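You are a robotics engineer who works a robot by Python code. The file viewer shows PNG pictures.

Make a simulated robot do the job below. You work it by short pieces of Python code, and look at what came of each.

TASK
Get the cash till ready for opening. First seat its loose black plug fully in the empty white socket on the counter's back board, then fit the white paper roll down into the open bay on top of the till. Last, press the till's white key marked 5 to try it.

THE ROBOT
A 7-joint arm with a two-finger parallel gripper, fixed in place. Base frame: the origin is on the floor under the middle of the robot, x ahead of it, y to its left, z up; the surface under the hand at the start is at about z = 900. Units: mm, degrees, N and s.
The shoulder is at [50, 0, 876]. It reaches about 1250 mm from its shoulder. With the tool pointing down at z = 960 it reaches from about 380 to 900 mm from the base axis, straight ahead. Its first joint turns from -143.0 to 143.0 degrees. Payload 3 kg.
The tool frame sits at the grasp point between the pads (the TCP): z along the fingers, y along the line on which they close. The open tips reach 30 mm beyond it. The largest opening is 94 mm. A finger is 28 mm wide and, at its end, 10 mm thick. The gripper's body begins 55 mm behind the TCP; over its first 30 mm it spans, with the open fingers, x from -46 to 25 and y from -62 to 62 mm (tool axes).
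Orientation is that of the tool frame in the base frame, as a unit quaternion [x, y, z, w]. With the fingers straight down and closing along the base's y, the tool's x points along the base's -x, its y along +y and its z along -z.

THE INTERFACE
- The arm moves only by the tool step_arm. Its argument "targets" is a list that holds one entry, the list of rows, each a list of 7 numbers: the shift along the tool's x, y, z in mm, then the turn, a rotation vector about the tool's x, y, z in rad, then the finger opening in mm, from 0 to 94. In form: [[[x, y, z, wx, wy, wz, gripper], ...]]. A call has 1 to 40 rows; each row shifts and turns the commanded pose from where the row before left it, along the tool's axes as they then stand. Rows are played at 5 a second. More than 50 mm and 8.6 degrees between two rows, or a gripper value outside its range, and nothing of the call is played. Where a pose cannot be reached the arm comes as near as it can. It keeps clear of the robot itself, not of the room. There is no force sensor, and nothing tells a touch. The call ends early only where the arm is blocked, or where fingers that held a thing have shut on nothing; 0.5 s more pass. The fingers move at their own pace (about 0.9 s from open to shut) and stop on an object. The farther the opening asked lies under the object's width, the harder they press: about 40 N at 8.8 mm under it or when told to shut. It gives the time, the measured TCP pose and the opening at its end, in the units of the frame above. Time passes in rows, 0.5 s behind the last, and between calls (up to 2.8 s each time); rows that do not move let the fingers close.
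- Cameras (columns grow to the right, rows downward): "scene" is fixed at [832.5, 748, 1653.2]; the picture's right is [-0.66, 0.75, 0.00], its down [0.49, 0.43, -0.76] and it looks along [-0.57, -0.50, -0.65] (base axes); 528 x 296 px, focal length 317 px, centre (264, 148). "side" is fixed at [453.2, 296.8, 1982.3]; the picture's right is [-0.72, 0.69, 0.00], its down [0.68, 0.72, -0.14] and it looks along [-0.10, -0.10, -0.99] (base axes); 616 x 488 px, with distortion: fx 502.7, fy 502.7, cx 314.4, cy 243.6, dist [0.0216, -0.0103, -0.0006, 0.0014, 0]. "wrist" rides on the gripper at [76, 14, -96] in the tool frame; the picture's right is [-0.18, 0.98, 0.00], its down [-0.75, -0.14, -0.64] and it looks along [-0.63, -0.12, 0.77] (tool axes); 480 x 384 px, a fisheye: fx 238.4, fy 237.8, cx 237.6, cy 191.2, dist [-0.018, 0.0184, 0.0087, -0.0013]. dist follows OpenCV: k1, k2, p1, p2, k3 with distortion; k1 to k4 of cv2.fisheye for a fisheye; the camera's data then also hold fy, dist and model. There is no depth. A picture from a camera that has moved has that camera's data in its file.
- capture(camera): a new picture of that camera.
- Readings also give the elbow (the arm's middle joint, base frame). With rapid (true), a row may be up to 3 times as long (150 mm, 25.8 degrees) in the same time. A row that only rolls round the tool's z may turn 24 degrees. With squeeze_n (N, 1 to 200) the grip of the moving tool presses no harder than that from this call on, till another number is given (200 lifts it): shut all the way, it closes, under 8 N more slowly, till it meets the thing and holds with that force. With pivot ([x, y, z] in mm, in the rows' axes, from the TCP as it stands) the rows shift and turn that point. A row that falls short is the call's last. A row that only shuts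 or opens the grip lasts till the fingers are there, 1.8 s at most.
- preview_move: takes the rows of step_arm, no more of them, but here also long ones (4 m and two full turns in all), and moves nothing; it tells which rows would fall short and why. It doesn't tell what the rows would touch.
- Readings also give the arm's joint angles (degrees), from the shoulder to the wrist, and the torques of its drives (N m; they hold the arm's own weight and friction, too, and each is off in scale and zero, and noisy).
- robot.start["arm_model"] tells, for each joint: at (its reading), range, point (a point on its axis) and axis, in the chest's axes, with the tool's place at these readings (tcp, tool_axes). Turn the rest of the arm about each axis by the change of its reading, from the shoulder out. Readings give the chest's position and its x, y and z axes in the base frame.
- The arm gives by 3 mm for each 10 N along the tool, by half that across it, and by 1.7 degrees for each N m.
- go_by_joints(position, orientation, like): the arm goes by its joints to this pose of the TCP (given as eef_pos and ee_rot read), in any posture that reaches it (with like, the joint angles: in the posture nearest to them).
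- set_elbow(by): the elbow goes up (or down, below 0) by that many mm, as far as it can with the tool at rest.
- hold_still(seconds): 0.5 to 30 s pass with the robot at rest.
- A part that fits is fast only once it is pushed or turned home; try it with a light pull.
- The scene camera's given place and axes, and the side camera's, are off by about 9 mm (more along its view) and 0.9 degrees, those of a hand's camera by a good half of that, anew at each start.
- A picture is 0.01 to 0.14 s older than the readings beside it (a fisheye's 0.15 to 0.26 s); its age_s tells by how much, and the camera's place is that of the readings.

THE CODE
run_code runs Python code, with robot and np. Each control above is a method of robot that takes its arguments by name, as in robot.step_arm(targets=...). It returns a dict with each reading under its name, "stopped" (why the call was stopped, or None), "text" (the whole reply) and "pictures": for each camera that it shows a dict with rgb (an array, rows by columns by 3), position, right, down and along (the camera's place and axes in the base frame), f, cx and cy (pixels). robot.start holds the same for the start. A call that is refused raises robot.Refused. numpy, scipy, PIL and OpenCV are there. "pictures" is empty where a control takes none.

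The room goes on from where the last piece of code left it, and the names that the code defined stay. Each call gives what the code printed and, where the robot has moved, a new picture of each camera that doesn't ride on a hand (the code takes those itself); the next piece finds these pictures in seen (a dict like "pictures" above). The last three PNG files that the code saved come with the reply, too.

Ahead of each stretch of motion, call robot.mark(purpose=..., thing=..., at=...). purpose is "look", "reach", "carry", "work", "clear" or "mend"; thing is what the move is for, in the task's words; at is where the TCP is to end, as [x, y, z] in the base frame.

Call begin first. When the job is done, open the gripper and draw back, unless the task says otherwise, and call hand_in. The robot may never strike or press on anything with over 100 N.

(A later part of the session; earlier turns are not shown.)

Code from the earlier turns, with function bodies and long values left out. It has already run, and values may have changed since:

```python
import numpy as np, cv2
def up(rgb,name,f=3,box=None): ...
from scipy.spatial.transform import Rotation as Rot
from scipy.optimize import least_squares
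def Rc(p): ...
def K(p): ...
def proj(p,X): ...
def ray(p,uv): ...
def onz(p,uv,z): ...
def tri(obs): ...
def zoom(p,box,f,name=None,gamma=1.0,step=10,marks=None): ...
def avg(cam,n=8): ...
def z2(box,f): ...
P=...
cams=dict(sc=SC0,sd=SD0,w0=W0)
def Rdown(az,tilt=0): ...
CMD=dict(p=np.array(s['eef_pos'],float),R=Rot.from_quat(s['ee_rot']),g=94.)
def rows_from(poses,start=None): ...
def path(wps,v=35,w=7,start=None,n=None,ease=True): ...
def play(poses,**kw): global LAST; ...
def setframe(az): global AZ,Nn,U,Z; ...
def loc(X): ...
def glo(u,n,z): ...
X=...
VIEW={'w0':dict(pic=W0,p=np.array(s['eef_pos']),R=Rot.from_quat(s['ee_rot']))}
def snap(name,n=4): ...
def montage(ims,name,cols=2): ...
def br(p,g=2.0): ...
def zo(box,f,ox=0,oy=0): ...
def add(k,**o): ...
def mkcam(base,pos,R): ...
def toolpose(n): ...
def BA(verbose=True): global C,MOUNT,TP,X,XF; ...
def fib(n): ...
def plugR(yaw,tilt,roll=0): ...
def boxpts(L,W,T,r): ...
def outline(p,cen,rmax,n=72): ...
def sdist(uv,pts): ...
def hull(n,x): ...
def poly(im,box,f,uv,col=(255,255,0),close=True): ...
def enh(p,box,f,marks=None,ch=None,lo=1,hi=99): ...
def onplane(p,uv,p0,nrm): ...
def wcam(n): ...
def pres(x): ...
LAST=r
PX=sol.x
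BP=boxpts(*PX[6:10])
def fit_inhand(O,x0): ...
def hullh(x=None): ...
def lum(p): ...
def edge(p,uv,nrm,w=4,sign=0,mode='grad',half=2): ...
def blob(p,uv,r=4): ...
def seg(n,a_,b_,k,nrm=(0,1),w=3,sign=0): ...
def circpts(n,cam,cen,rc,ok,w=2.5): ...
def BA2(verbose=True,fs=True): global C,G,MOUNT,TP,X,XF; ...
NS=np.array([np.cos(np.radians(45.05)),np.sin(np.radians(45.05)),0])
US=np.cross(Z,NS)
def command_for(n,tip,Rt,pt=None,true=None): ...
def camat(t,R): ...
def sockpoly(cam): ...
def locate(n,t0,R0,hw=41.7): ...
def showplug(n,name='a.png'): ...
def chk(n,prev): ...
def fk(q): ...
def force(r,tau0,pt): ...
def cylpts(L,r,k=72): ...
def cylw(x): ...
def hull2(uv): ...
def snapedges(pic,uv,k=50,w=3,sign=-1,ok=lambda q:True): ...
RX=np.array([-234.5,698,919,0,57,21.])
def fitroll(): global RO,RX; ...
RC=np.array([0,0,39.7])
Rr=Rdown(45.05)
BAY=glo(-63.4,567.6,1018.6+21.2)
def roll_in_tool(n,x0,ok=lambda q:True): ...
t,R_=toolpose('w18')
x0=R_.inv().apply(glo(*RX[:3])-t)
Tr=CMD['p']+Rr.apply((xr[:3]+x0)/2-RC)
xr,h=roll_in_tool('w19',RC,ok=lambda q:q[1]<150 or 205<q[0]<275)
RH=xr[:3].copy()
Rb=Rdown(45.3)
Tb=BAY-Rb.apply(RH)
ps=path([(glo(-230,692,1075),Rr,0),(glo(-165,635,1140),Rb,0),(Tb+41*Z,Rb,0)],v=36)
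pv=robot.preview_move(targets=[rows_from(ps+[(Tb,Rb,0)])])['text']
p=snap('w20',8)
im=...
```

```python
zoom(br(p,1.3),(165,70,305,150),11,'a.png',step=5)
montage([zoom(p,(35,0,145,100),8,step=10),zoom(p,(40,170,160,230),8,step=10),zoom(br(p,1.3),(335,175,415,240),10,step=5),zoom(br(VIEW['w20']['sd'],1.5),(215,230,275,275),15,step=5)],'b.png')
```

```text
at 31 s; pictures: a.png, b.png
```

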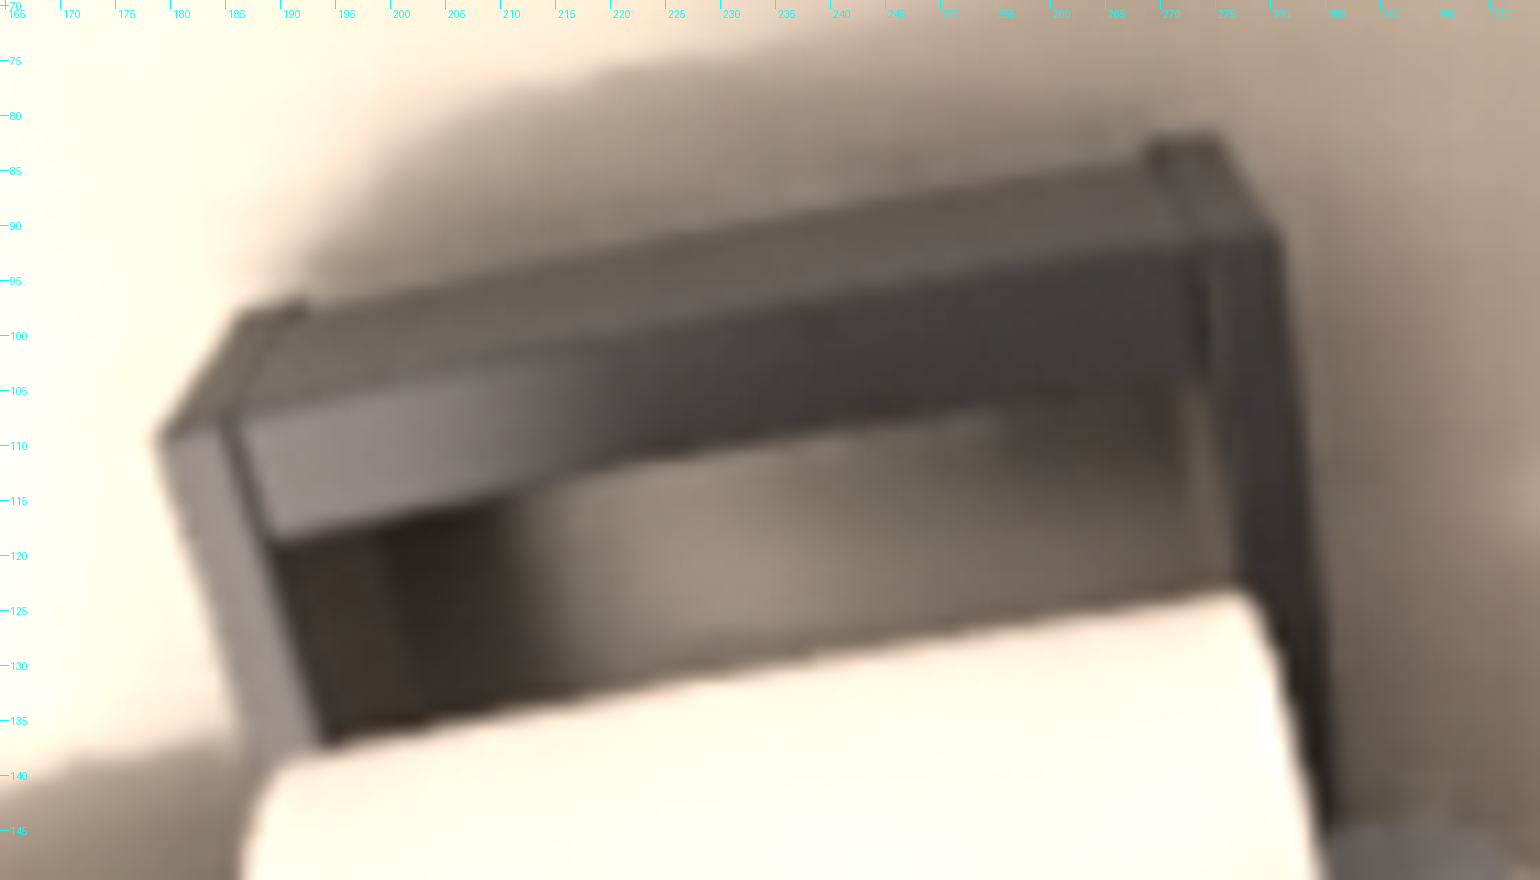

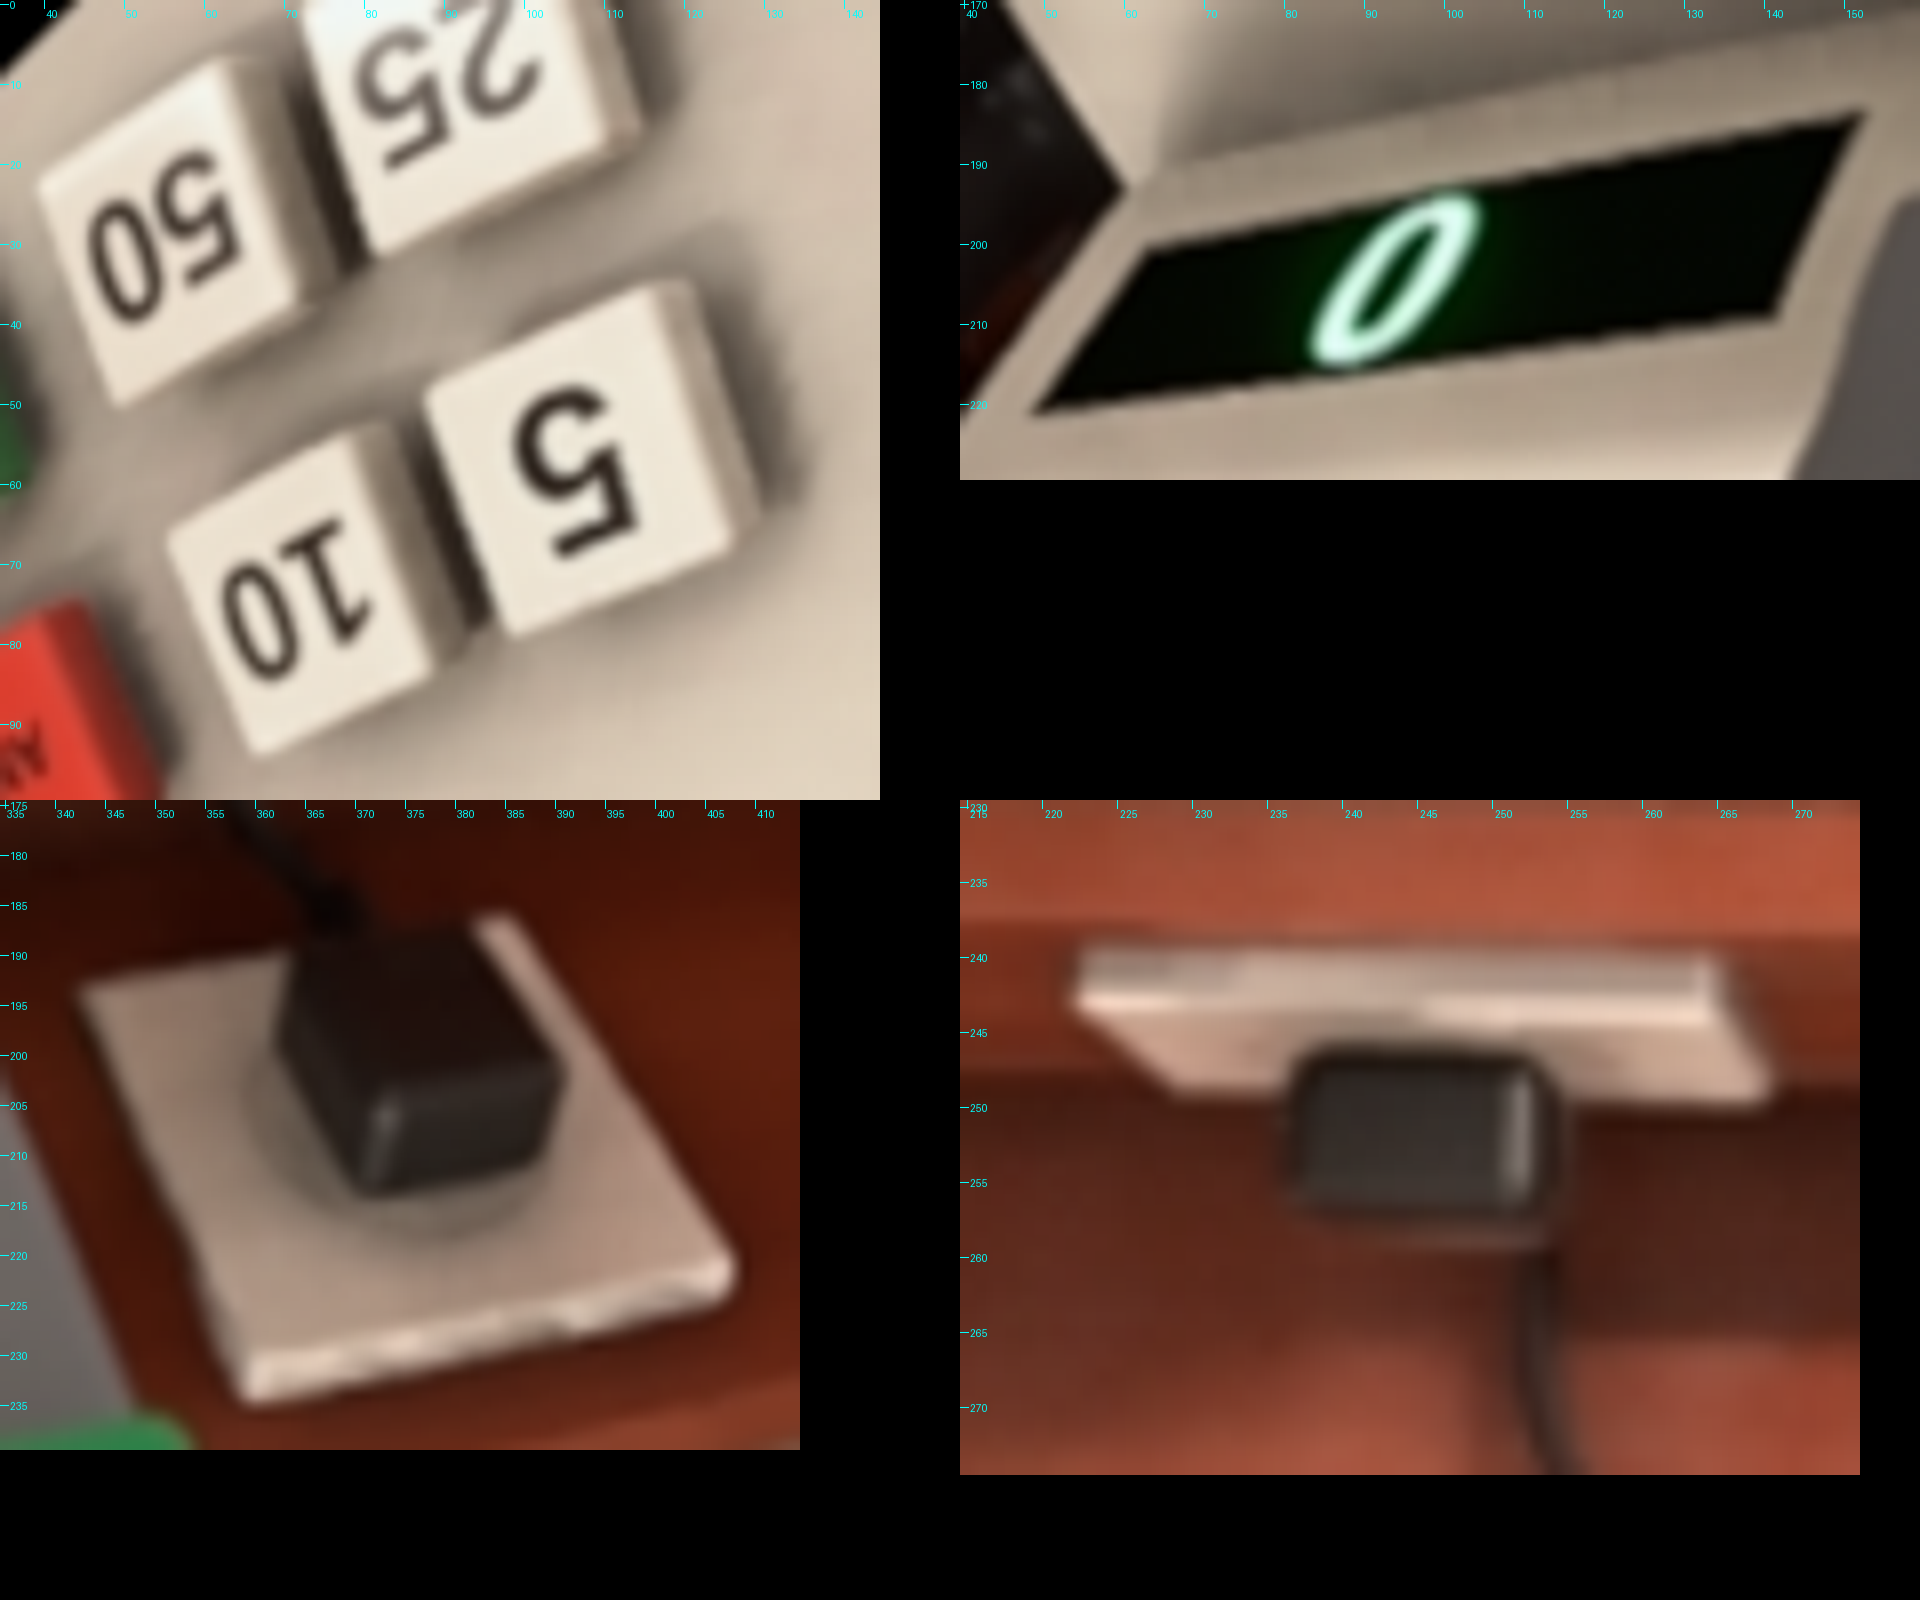

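```python
g1=zo((165,70),11); g2=zo((35,0),8); g3=zo((40,170),8,960); g4=zo((335,175),10,0,800); g5=zo((215,230),15,960,800)
add('bayFR',w20=g1(154,435)); add('bayFL',w20=g1(1283,236)); add('bayFLb',w20=g1(1219,131))
add('dBL',w20=g3(1869,107)); add('dTL',w20=g3(1775,321)); add('dTR',w20=g3(1028,416)); add('dBR',w20=g3(1145,245))
add('sockBR',w20=g4(78,987)); add('sockBL',w20=g4(515,913)); add('sockTL',w20=g4(740,1260)); add('sockTR',w20=g4(252,1362))
add('k5',w20=g2(572,464)); add('k10',w20=g2(296,598))
BA2(False)
t,R_=TP['w20']; print('roll',loc(t+R_.apply(RH)),'rot',loc(np.degrees((R_*Rb.inv()).as_rotvec())))
for k in('bayFR','bayFL','bayBR','bayBL','bayFLb','k5','k10','k25','holeL','holeR'): print(k,loc(X[k]))
print([loc(onz(C['w20'],g2(*q),X['k5'][2])).round(1).tolist() for q in((421,394),(645,281),(733,547),(513,640))])
print('inner',loc(onz(C['w20'],g1(268,545),X['bayFR'][2])),loc(onz(C['w20'],g1(1210,376),X['bayFR'][2])))
SOCK=(X['holeL']+X['holeR'])/2
Op={'w20':np.array([g4(*q) for q in[(285,970),(272,1045),(310,1120),(345,1180),(380,1200),(450,1187),(515,1170),(545,1140),(568,1075),(540,1025),(495,955)]]),'sd':np.array([g5(*q) for q in[(1350,1041),(1420,1043),(1500,1047),(1287,1090),(1558,1090)]])}
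Rs=Rot.from_matrix(np.c_[-Z,US,NS])
def f(x): return np.r_[np.concatenate([sdist(proj(C[n],Rs.apply(BP)+SOCK+x[0]*US+(PX[8]/2+x[1])*NS+x[2]*Z),Op[n]) for n in Op]),x[0],x[2]*2]
sol=least_squares(f,[0,0,0.]); print('plug offset u,gap,z',sol.x,np.sqrt((sol.fun**2).mean()))
```

```text
roll [ -63.61  567.96 1082.5 ] rot [-0.05  0.14  0.06]
bayFR [ -24.19  601.24 1046.9 ]
bayFL [-100.11  600.77 1046.93]
bayBR [ -24.43  537.69 1046.97]
bayBL [-100.03  537.68 1047.06]
bayFLb [-100.05  600.7  1017.75]
k5 [  27.37  658.03 1031.3 ]
k10 [  67.19  658.3  1031.25]
k25 [  26.66  703.6  1032.03]
holeL [-250.92  392.36  978.27]
holeR [-232.06  392.43  978.22]
[[41.8, 672.1, 1031.3], [13.1, 672.7, 1031.3], [13.0, 643.2, 1031.3], [41.6, 643.0, 1031.3]]
inner [ -29.53  591.34 1046.9 ] [ -94.13  591.32 1046.9 ]
plug offset u,gap,z [ 0.    0.56 -0.1 ] 0.23537122141166936
at 31 s; pictures: none, as the robot has not moved
```

```python
TAU1=np.array(LAST['joint torques'])
T0_=CMD['p']+1.6*U-1.0*Nn
robot.mark(purpose='carry',thing='white paper roll',at=[float(x) for x in T0_-45*Z])
r=play([(T0_-d*Z,Rb,0) for d in(5,13,21,28,34,39,42.5,45)])
force(r,TAU1,RH)
p=snap('w21',8); C['w21']=camat(*toolpose('w21'))
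im=poly(zoom(p,(80,60,380,280),5,gamma=0.9,step=20,marks=proj(C['w21'],[X[k] for k in('bayFR','bayFL','bayBR','bayBL','bayFLb','dTL','dBL','k5','k10','k25')])),(80,60),5,h); im.save('a.png')
```

```text
time: 32.7
eef_pos: [441.2, 360.1, 1079.7]
ee_rot: [0.923, 0.385, 0.0, 0.0]
opening: 56.8
joint angles: [-29.3, 4.8, -13.3, 23.2, 26.9, 24.4, 162.7]
joint torques: [-0.05, 1.69, 0.7, 13.57, 0.11, 3.89, -0.07]
elbow: [231.2, 248.0, 1449.4]
joints allow a turn about the tool's z of: [20.0, -360.0]
chest position: [-0.4, 0.7, 960.5]
chest axes: [[1.0, 0.0, 0.0], [0.0, 1.0, 0.0], [0.0, 0.0, 1.0]]
stopped None | meas-cmd [-1.04  1.35  4.71] [ 0.    0.   -0.02]
geared F(u,n,z) [-1.24  5.66 13.86] res [-0.79 -2.08 -1.7   0.19 -0.05 -0.27  0.08]
unit F(u,n,z) [-4.01 17.23 39.8 ] res [-2.06 -2.81 -3.39 -4.75 -0.32 -0.19  0.07]
at 33 s; pictures: scene, side, a.png
```

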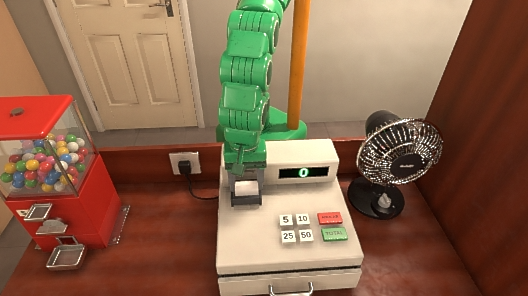

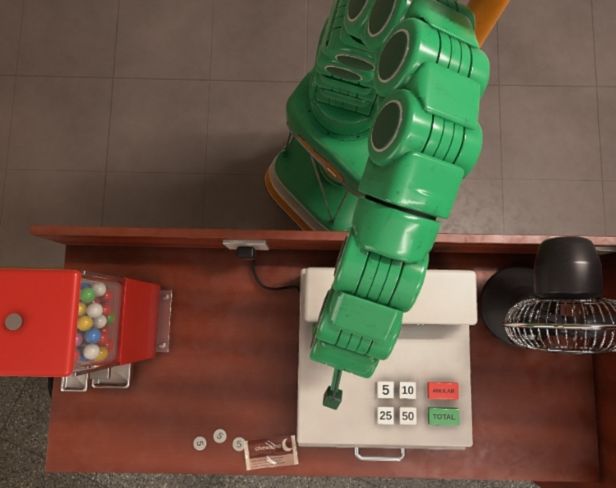

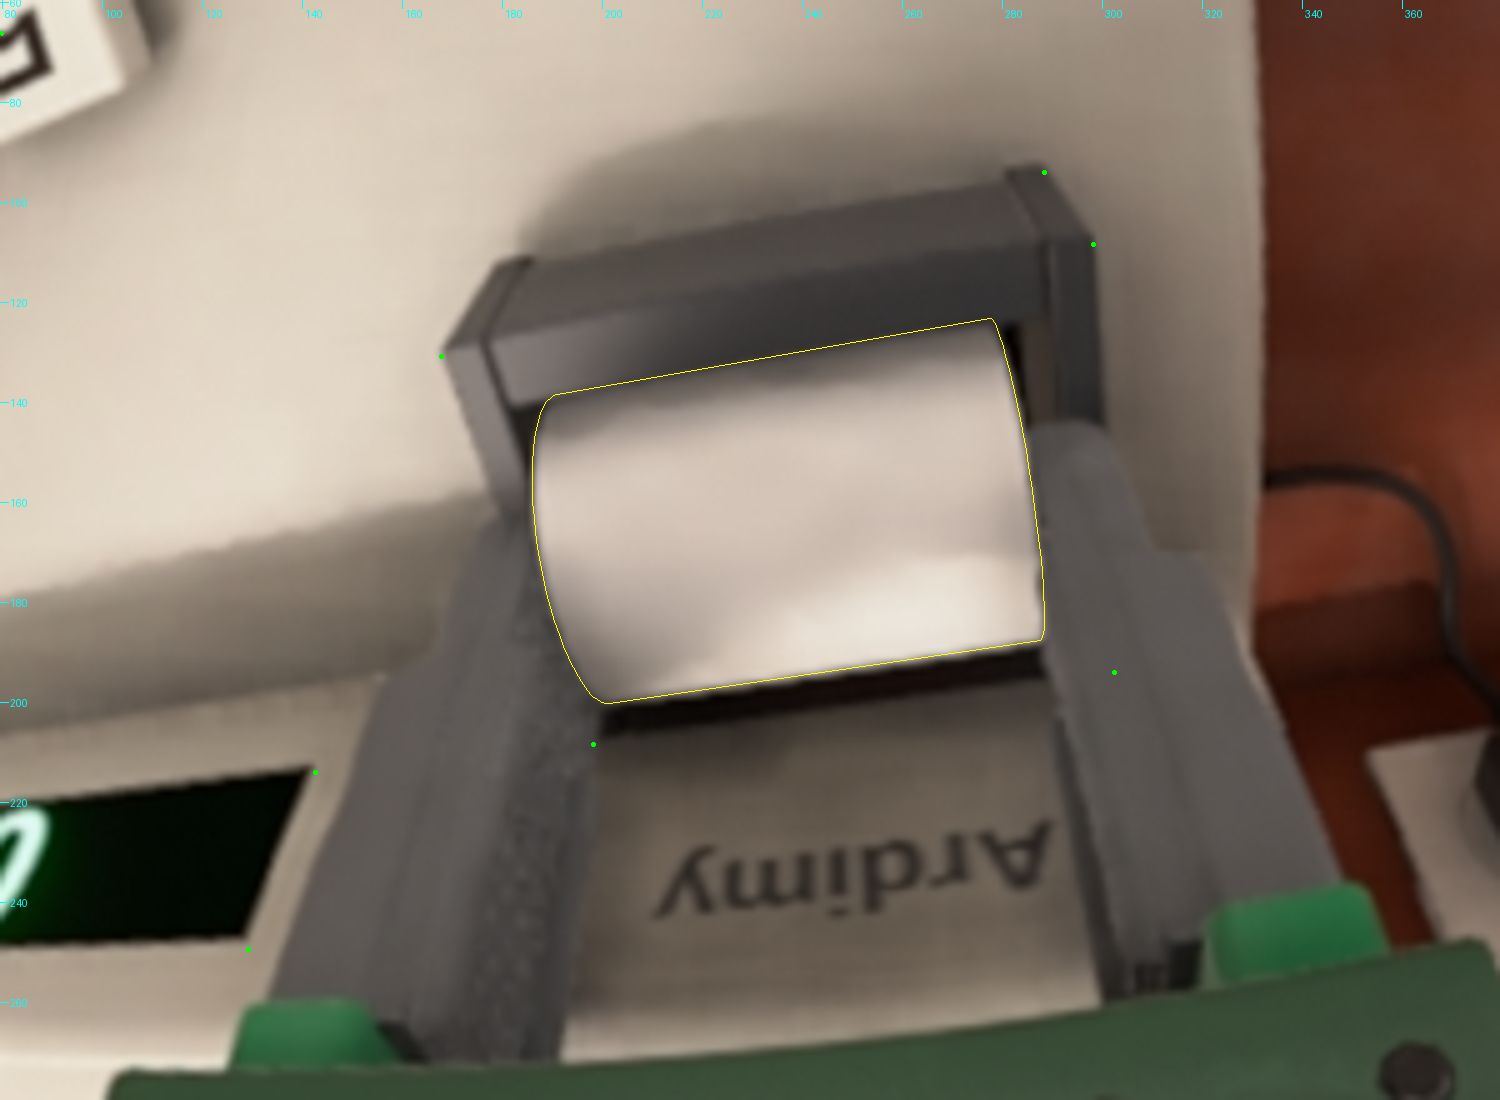

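```python
k1=zo((80,60),5)
add('bayFR',w21=k1(443,351)); add('bayFL',w21=k1(1094,236)); add('bayFLb',w21=k1(1044,163)); add('dBL',w21=k1(314,765)); add('dTL',w21=k1(242,937))
add('bayFRb',w21=k1(497,261),w20=g1(242,310)); X['bayFRb']=X['bayFR']-29*Z; add('sockBR',w21=k1(1365,750))
BA2(False)
t,R_=TP['w21']; c_=loc(t+R_.apply(RH)); print('roll',c_,'bottom',c_[2]-RX[5],'tips',t[2]-30,'rot',loc(np.degrees((R_*Rb.inv()).as_rotvec())))
for k in('bayFR','bayFL','bayBL','bayFLb','bayFRb','k5'): print(k,loc(X[k]))
print('w20 roll',loc(TP['w20'][0]+TP['w20'][1].apply(RH)))
zoom(br(VIEW['w21']['sc'],1.3),(220,165,272,215),20,'a.png',step=5)
```

```text
roll [ -60.44  566.63 1041.26] bottom 1020.1769961409112 tips 1050.4444763838724 rot [0.03 0.1  0.15]
bayFR [ -24.49  601.24 1047.14]
bayFL [-100.26  600.96 1047.17]
bayBL [-100.1   537.88 1047.26]
bayFLb [-100.15  601.06 1017.9 ]
bayFRb [ -24.5   601.19 1017.46]
k5 [  27.05  658.29 1031.37]
w20 roll [ -63.66  568.06 1082.31]
at 33 s; pictures: a.png
```

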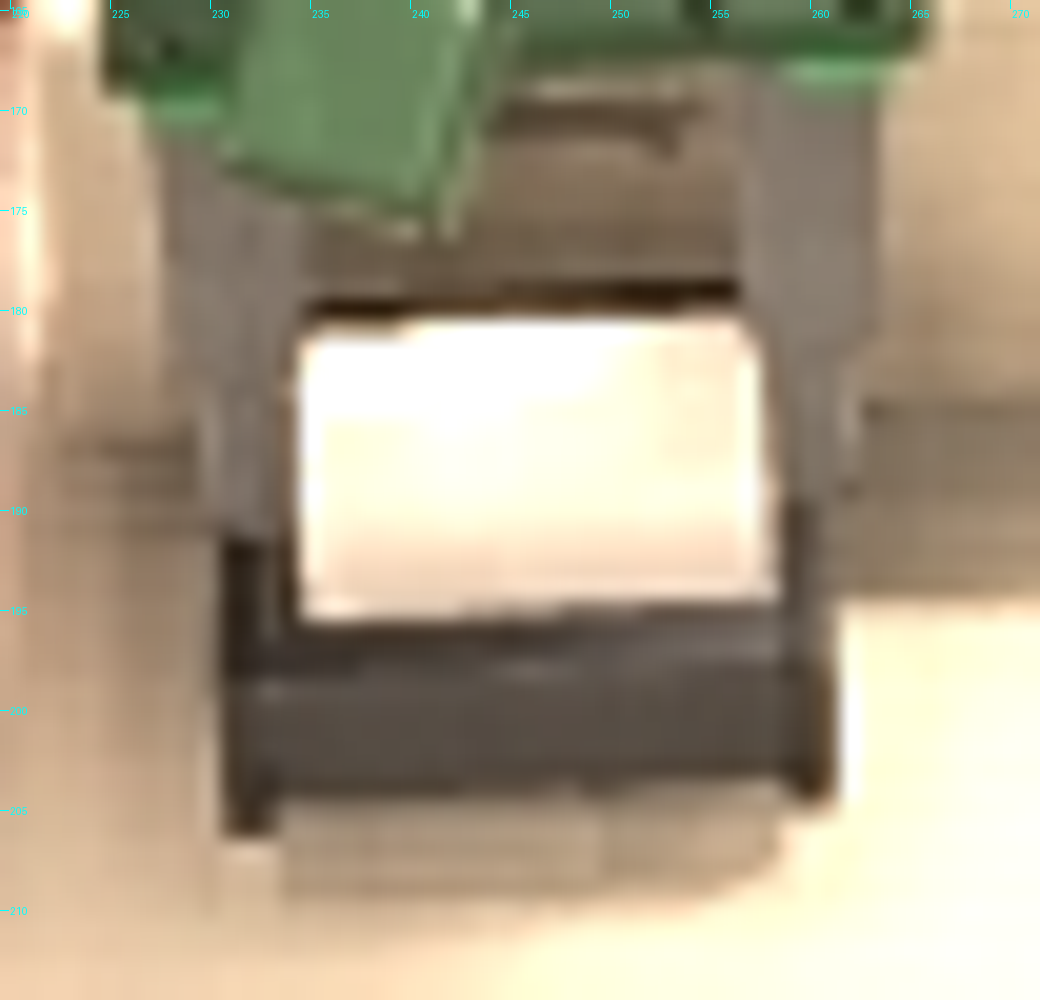

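```python
T1_=CMD['p']-0.5*U
robot.mark(purpose='work',thing='white paper roll',at=[float(x) for x in T1_-4*Z])
r=play([(T1_-d*Z,Rb,0) for d in(2,4)],squeeze_n=40)
force(r,TAU1,RH)
p=snap('w22',8)
def track(n0,n1,keys,win=15):
    a_=np.clip(lum(cams[n0]),0,255); b_=lum(cams[n1]); b_=np.clip(b_*a_.mean()/b_.mean(),0,255)
    p0=np.array([P[k][n0] for k in keys],np.float32)
    p1,st,_=cv2.calcOpticalFlowPyrLK(a_.astype(np.uint8),b_.astype(np.uint8),p0,None,winSize=(win,win),maxLevel=1)
    t0,R0=TP[n0]; XX=[X[k] for k in keys]; base=proj(camat(t0,R0),XX)
    f=lambda x: np.r_[(proj(camat(t0+x[:3],Rot.from_rotvec(np.radians(x[3:]))*R0),XX)-base-(p1-p0)).ravel()/.1,x[3:]/.3]
    sol=least_squares(f,np.zeros(6)); print(n1,'vs',n0,'shift',loc(sol.x[:3]),'rot',loc(sol.x[3:]),'px',(p1-p0).round(2).tolist())
KS=['bayFR','bayFL','bayFLb','bayFRb','dBL','dTL','sockBR']
track('w21','w22',KS)
poly(zoom(p,(80,60,380,280),5,gamma=0.9,step=20,marks=[P[k]['w21'] for k in KS]),(80,60),5,h).save('a.png')
```

```text
time: 33.3
eef_pos: [441.3, 360.0, 1079.7]
ee_rot: [0.923, 0.385, 0.001, -0.001]
opening: 56.8
joint angles: [-29.3, 4.8, -13.3, 23.2, 27.0, 24.3, 162.6]
joint torques: [1.71, 19.14, -2.34, 27.24, -0.61, 3.43, 0.01]
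elbow: [231.2, 248.0, 1449.4]
joints allow a turn about the tool's z of: [20.0, -360.0]
chest position: [-0.5, 0.7, 960.5]
chest axes: [[1.0, 0.0, 0.0001], [0.0, 1.0, 0.0], [-0.0001, 0.0, 1.0]]
stopped None | meas-cmd [-1.29  1.6   8.71] [ 0.15 -0.06 -0.02]
geared F(u,n,z) [ 1.12  6.32 28.19] res [-1.46 -1.52 -2.69 -1.86 -0.19  0.24 -0.  ]
unit F(u,n,z) [-2.03 18.81 80.43] res [ -2.92  -3.2   -5.64 -10.41  -0.47   0.58  -0.01]
w22 vs w21 shift [-0.07 -0.01  0.07] rot [-0.04  0.08 -0.  ] px [[0.009999999776482582, -0.10000000149011612], [-0.07000000029802322, 0.05000000074505806], [-0.009999999776482582, 0.019999999552965164], [0.029999999329447746, -0.07999999821186066], [0.03999999910593033, -0.14000000059604645], [0.05000000074505806, -0.14000000059604645], [0.11999999731779099, 0.17000000178813934]]
at 33 s; pictures: scene, side, a.png
```

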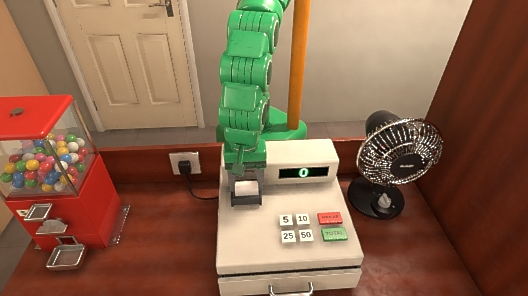

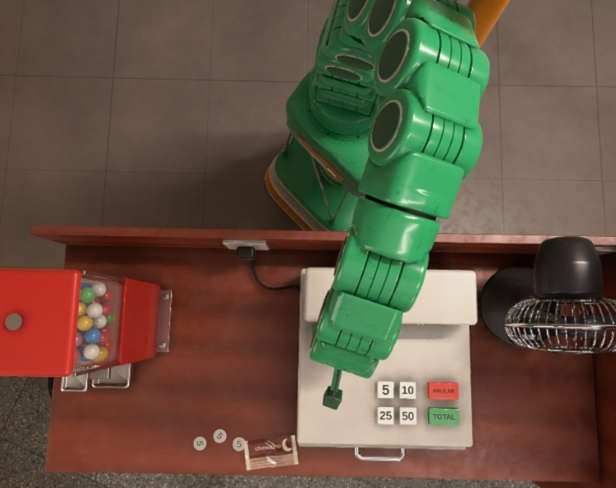

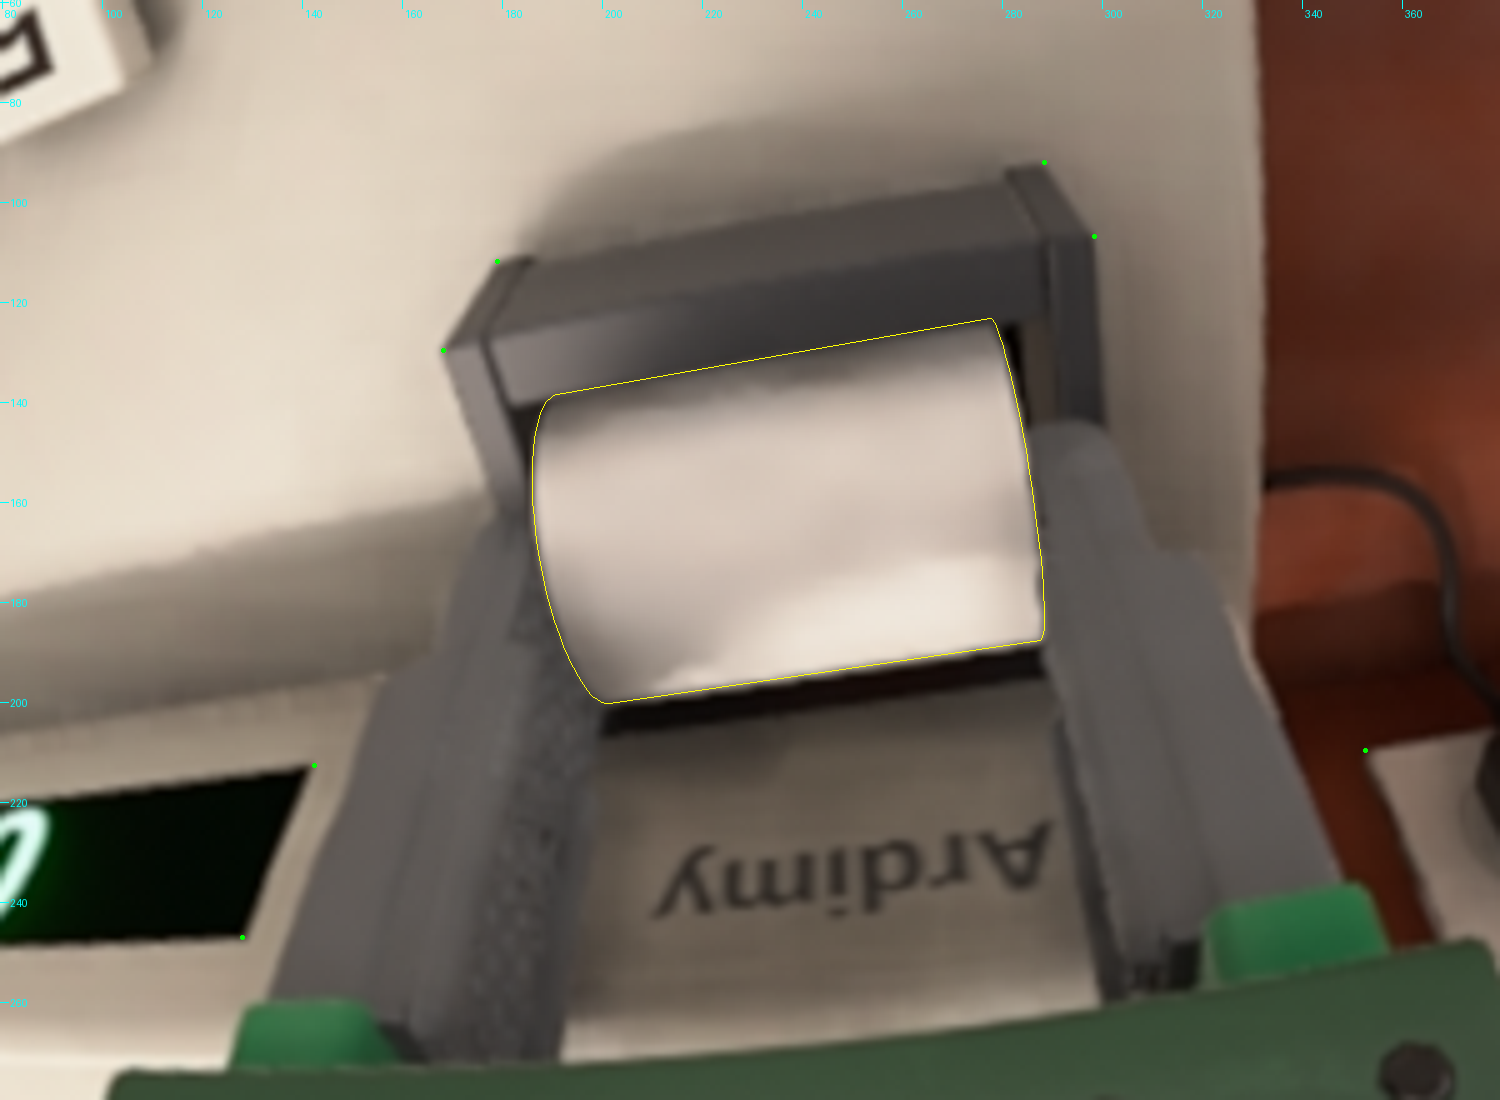

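```python
T2_=CMD['p'].copy()
robot.mark(purpose='clear',thing='white paper roll',at=[float(x) for x in T2_+40*Z])
r=play([(T2_+4*Z,Rb,0),(T2_+7.5*Z+.5*U,Rb,0),(T2_+7.5*Z+.5*U,Rb,70),(T2_+14*Z,Rb,70),(T2_+28*Z,Rb,70),(T2_+40*Z,Rb,70)])
p=snap('w23',8); C['w23']=camat(*toolpose('w23'))
RXb=np.r_[c_,0,RX[4:6]]
poly(zoom(p,(120,50,340,230),7,gamma=0.9,step=20),(120,50),7,hull2(proj(C['w23'],cylw(RXb)))).save('a.png')
montage([zoom(br(VIEW[n]['sc'],1.),(220,165,272,215),16,step=5) for n in('w22','w23')],'b.png')
```

```text
time: 35.2
eef_pos: [441.4, 360.0, 1110.6]
ee_rot: [0.922, 0.386, 0.002, -0.001]
opening: 70.4
joint angles: [-27.7, 4.4, -13.4, 22.0, 26.7, 26.1, 163.1]
joint torques: [-0.33, -16.37, 3.89, -4.66, 0.24, 0.17, 0.03]
elbow: [223.0, 238.1, 1458.7]
joints allow a turn about the tool's z of: [10.0, -360.0]
chest position: [-0.4, 0.8, 960.5]
chest axes: [[1.0, 0.0, -0.0001], [0.0, 1.0, -0.0001], [0.0001, 0.0001, 1.0]]
stopped None | meas-cmd [-1.19  1.6  -0.39] [ 0.19 -0.17  0.13]
at 35 s; pictures: scene, side, a.png, b.png
```

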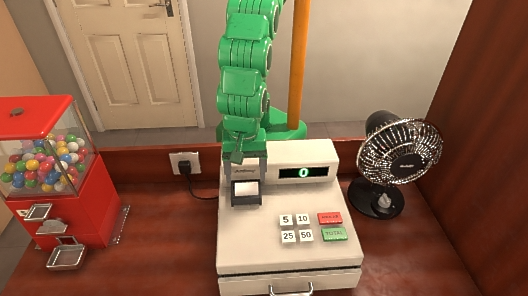

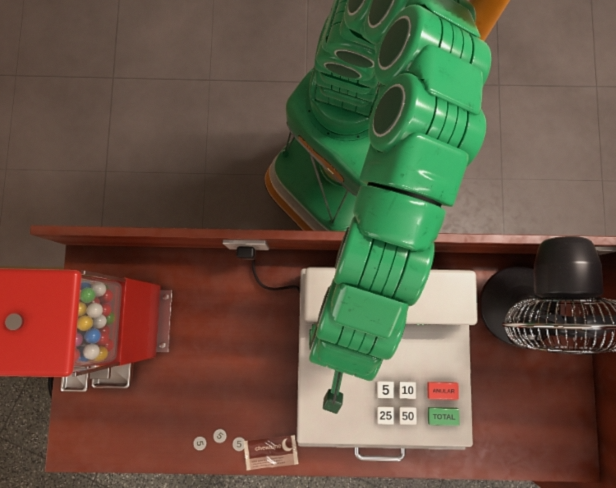

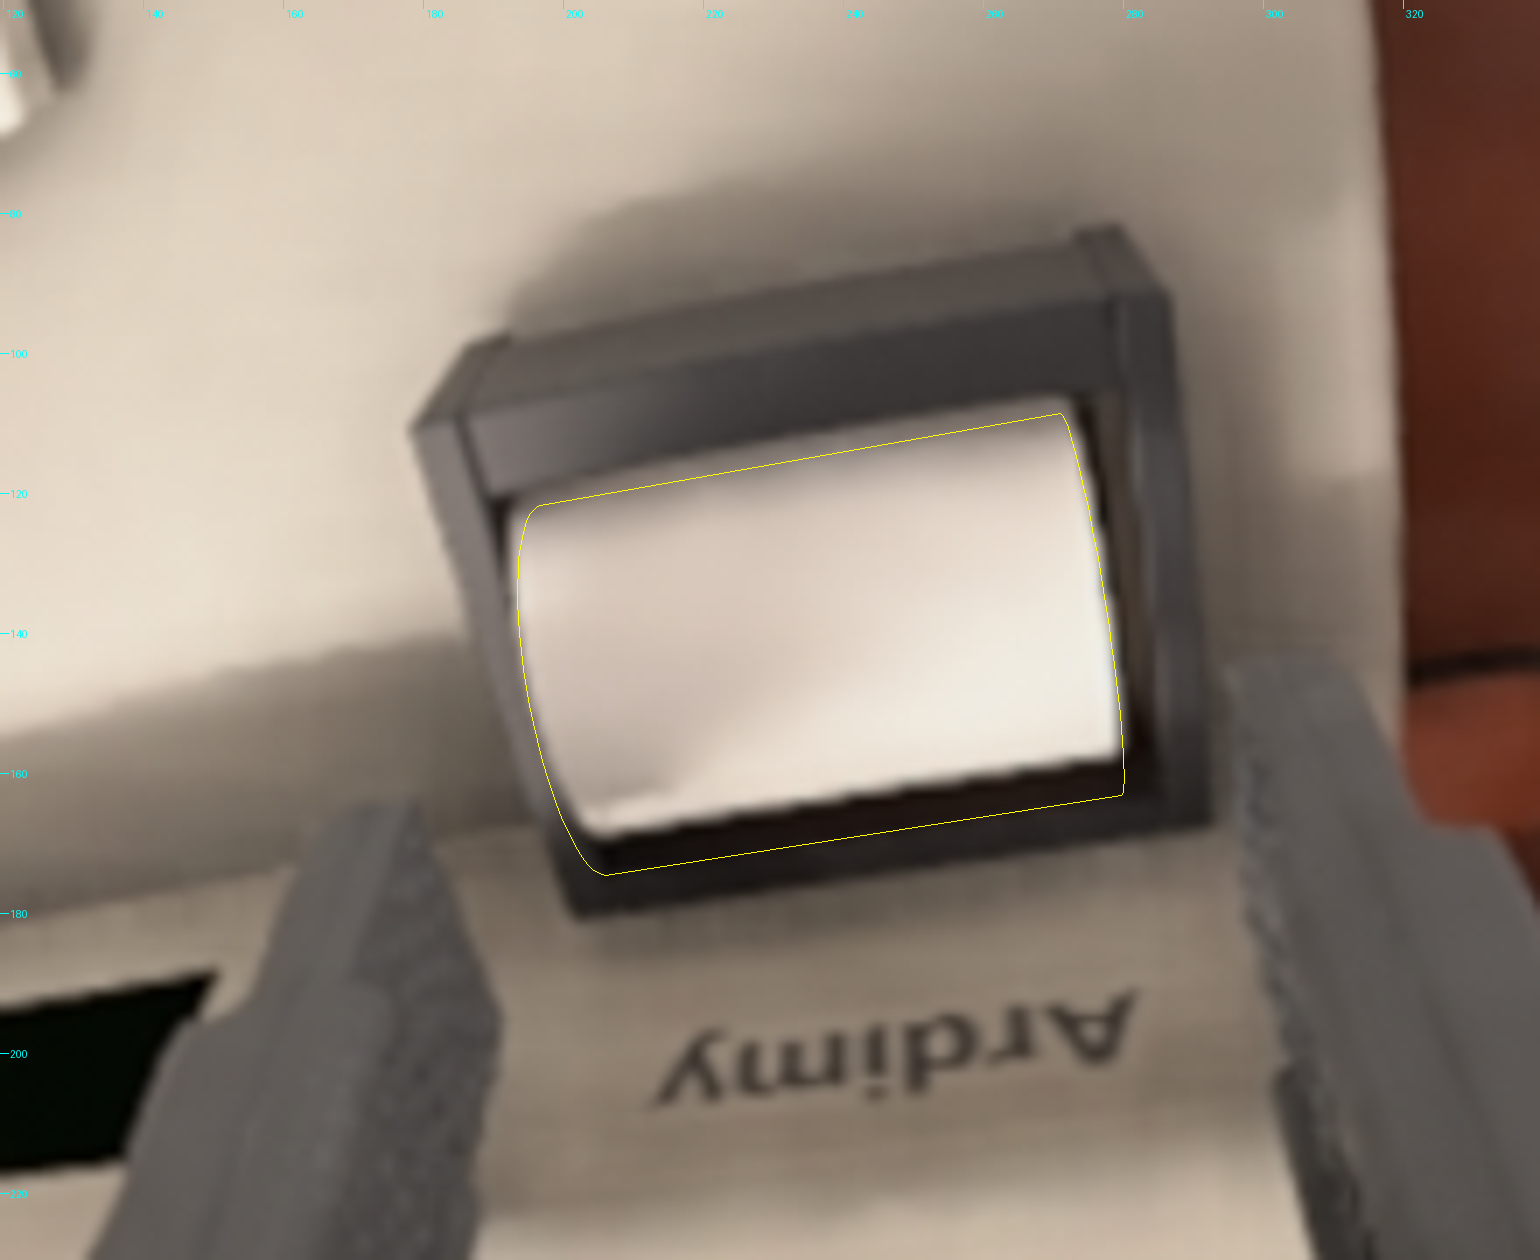

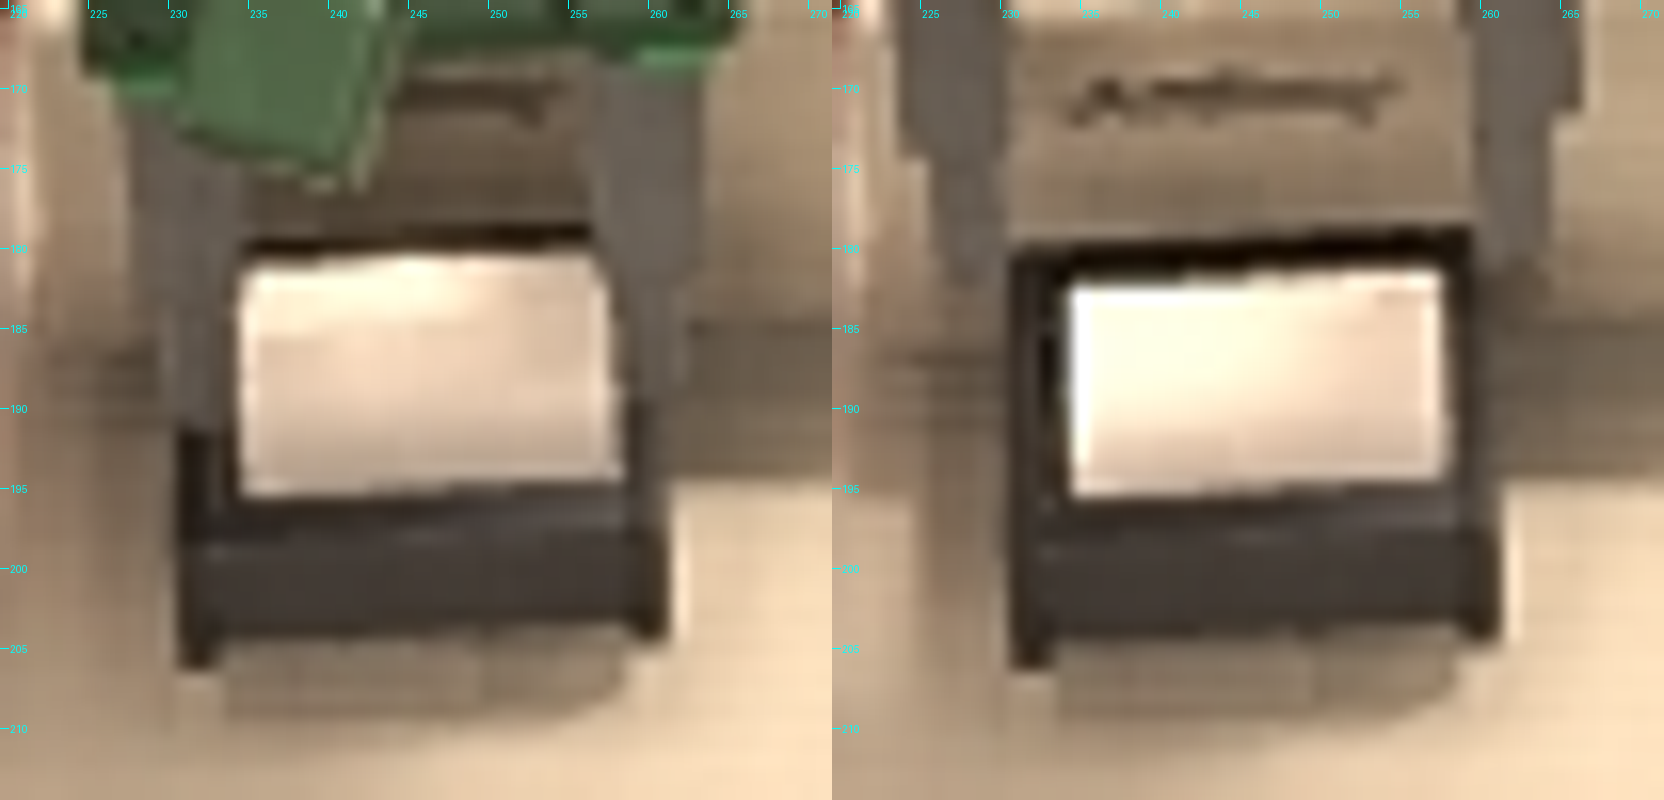

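```python
k2=zo((120,50),7)
add('bayFR',w23=k2(407,430)); add('bayFL',w23=k2(1172,292)); add('bayFLb',w23=k2(1120,222)); add('bayFRb',w23=k2(467,343)); add('dBL',w23=k2(221,967)); add('bayBR',w23=k2(573,922)); add('bayBL',w23=k2(1213,824))
BA2(False)
for k in('bayFR','bayFL','bayBL','bayFLb','bayFRb','k5'): print(k,loc(X[k]))
print('held at',loc(TP['w21'][0]+TP['w21'][1].apply(RH)))
x=np.r_[c_+[0,3,-1],0]
for it in range(3):
    O={'w23':snapedges(cams['w23'],proj(C['w23'],cylw(np.r_[x,RX[4:6]])),k=90,w=3 if it==0 else 1.5,ok=lambda q:q[1]>130-(q[0]-192)*.17),
       'sc':snapedges(VIEW['w23']['sc'],proj(C['sc'],cylw(np.r_[x,RX[4:6]])),k=40,w=1.5,ok=lambda q:q[1]<192)}
    sol=least_squares(lambda x:np.concatenate([sdist(proj(C[n],cylw(np.r_[x,RX[4:6]])),O[n]) for n in O]),x,loss='soft_l1',f_scale=.4); x=sol.x
print('roll rests',x,'bottom',x[2]-RX[5],np.sqrt((sol.fun**2).mean()))
print('true-cmd',loc(TP['w23'][0]-CMD['p']),loc(TP['w20'][0]-VIEW['w20']['cp']))
```

```text
bayFR [ -24.33  601.23 1046.93]
bayFL [-100.27  601.06 1046.97]
bayBL [ -99.94  538.03 1047.05]
bayFLb [-100.06  601.16 1017.65]
bayFRb [ -24.27  601.   1016.78]
k5 [  27.27  658.3  1031.06]
held at [ -60.39  566.72 1041.25]
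roll rests [ -60.78  569.56 1039.46   -0.03] bottom 1018.3840284748818 0.17153986120201803
true-cmd [ 1.01 -0.37  0.49] [-0.31  0.53  1.51]
at 35 s; pictures: none, as the robot has not moved
```

```python
C['w22']=C['w21']; TP['w22']=TP['w21']
def ends(n,x0,cam):
    # depth from the roll's end-to-end length along its top, plus the back edge
    x=np.array(x0,float)
    for it in range(3):
        hh=proj(cam,cylw(np.r_[x,RX[4:6]])); v0=(hh[:,1]+.16*hh[:,0]).min()
        O=snapedges(cams[n],hh,k=120,w=2.5 if it==0 else 1.5,ok=lambda q:q[1]+.16*q[0]>v0+12)
        sol=least_squares(lambda x:sdist(proj(cam,cylw(np.r_[x,RX[4:6]])),O),x,loss='soft_l1',f_scale=.2); x=sol.x
    print(n,x,np.sqrt((sol.fun**2).mean())); return x,O
ims=[]
for n,x0 in(('w20',[-63.6,568,1082.3,0]),('w21',np.r_[c_,0]),('w22',np.r_[c_,0]),('w23',x)):
    xx,O=ends(n,x0,C[n]); ims.append(zoom(cams[n],(170,100,310,210),7,marks=O))
montage(ims,'a.png')
```

```text
w20 [ -63.55  567.36 1081.42    0.05] 0.2534176077158718
w21 [ -60.3   565.83 1040.43    0.18] 0.2659373795838801
w22 [ -60.3   565.83 1040.42    0.19] 0.28131702941767933
w23 [ -60.76  569.53 1039.37   -0.06] 0.1249200596567897
at 35 s; pictures: a.png
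```

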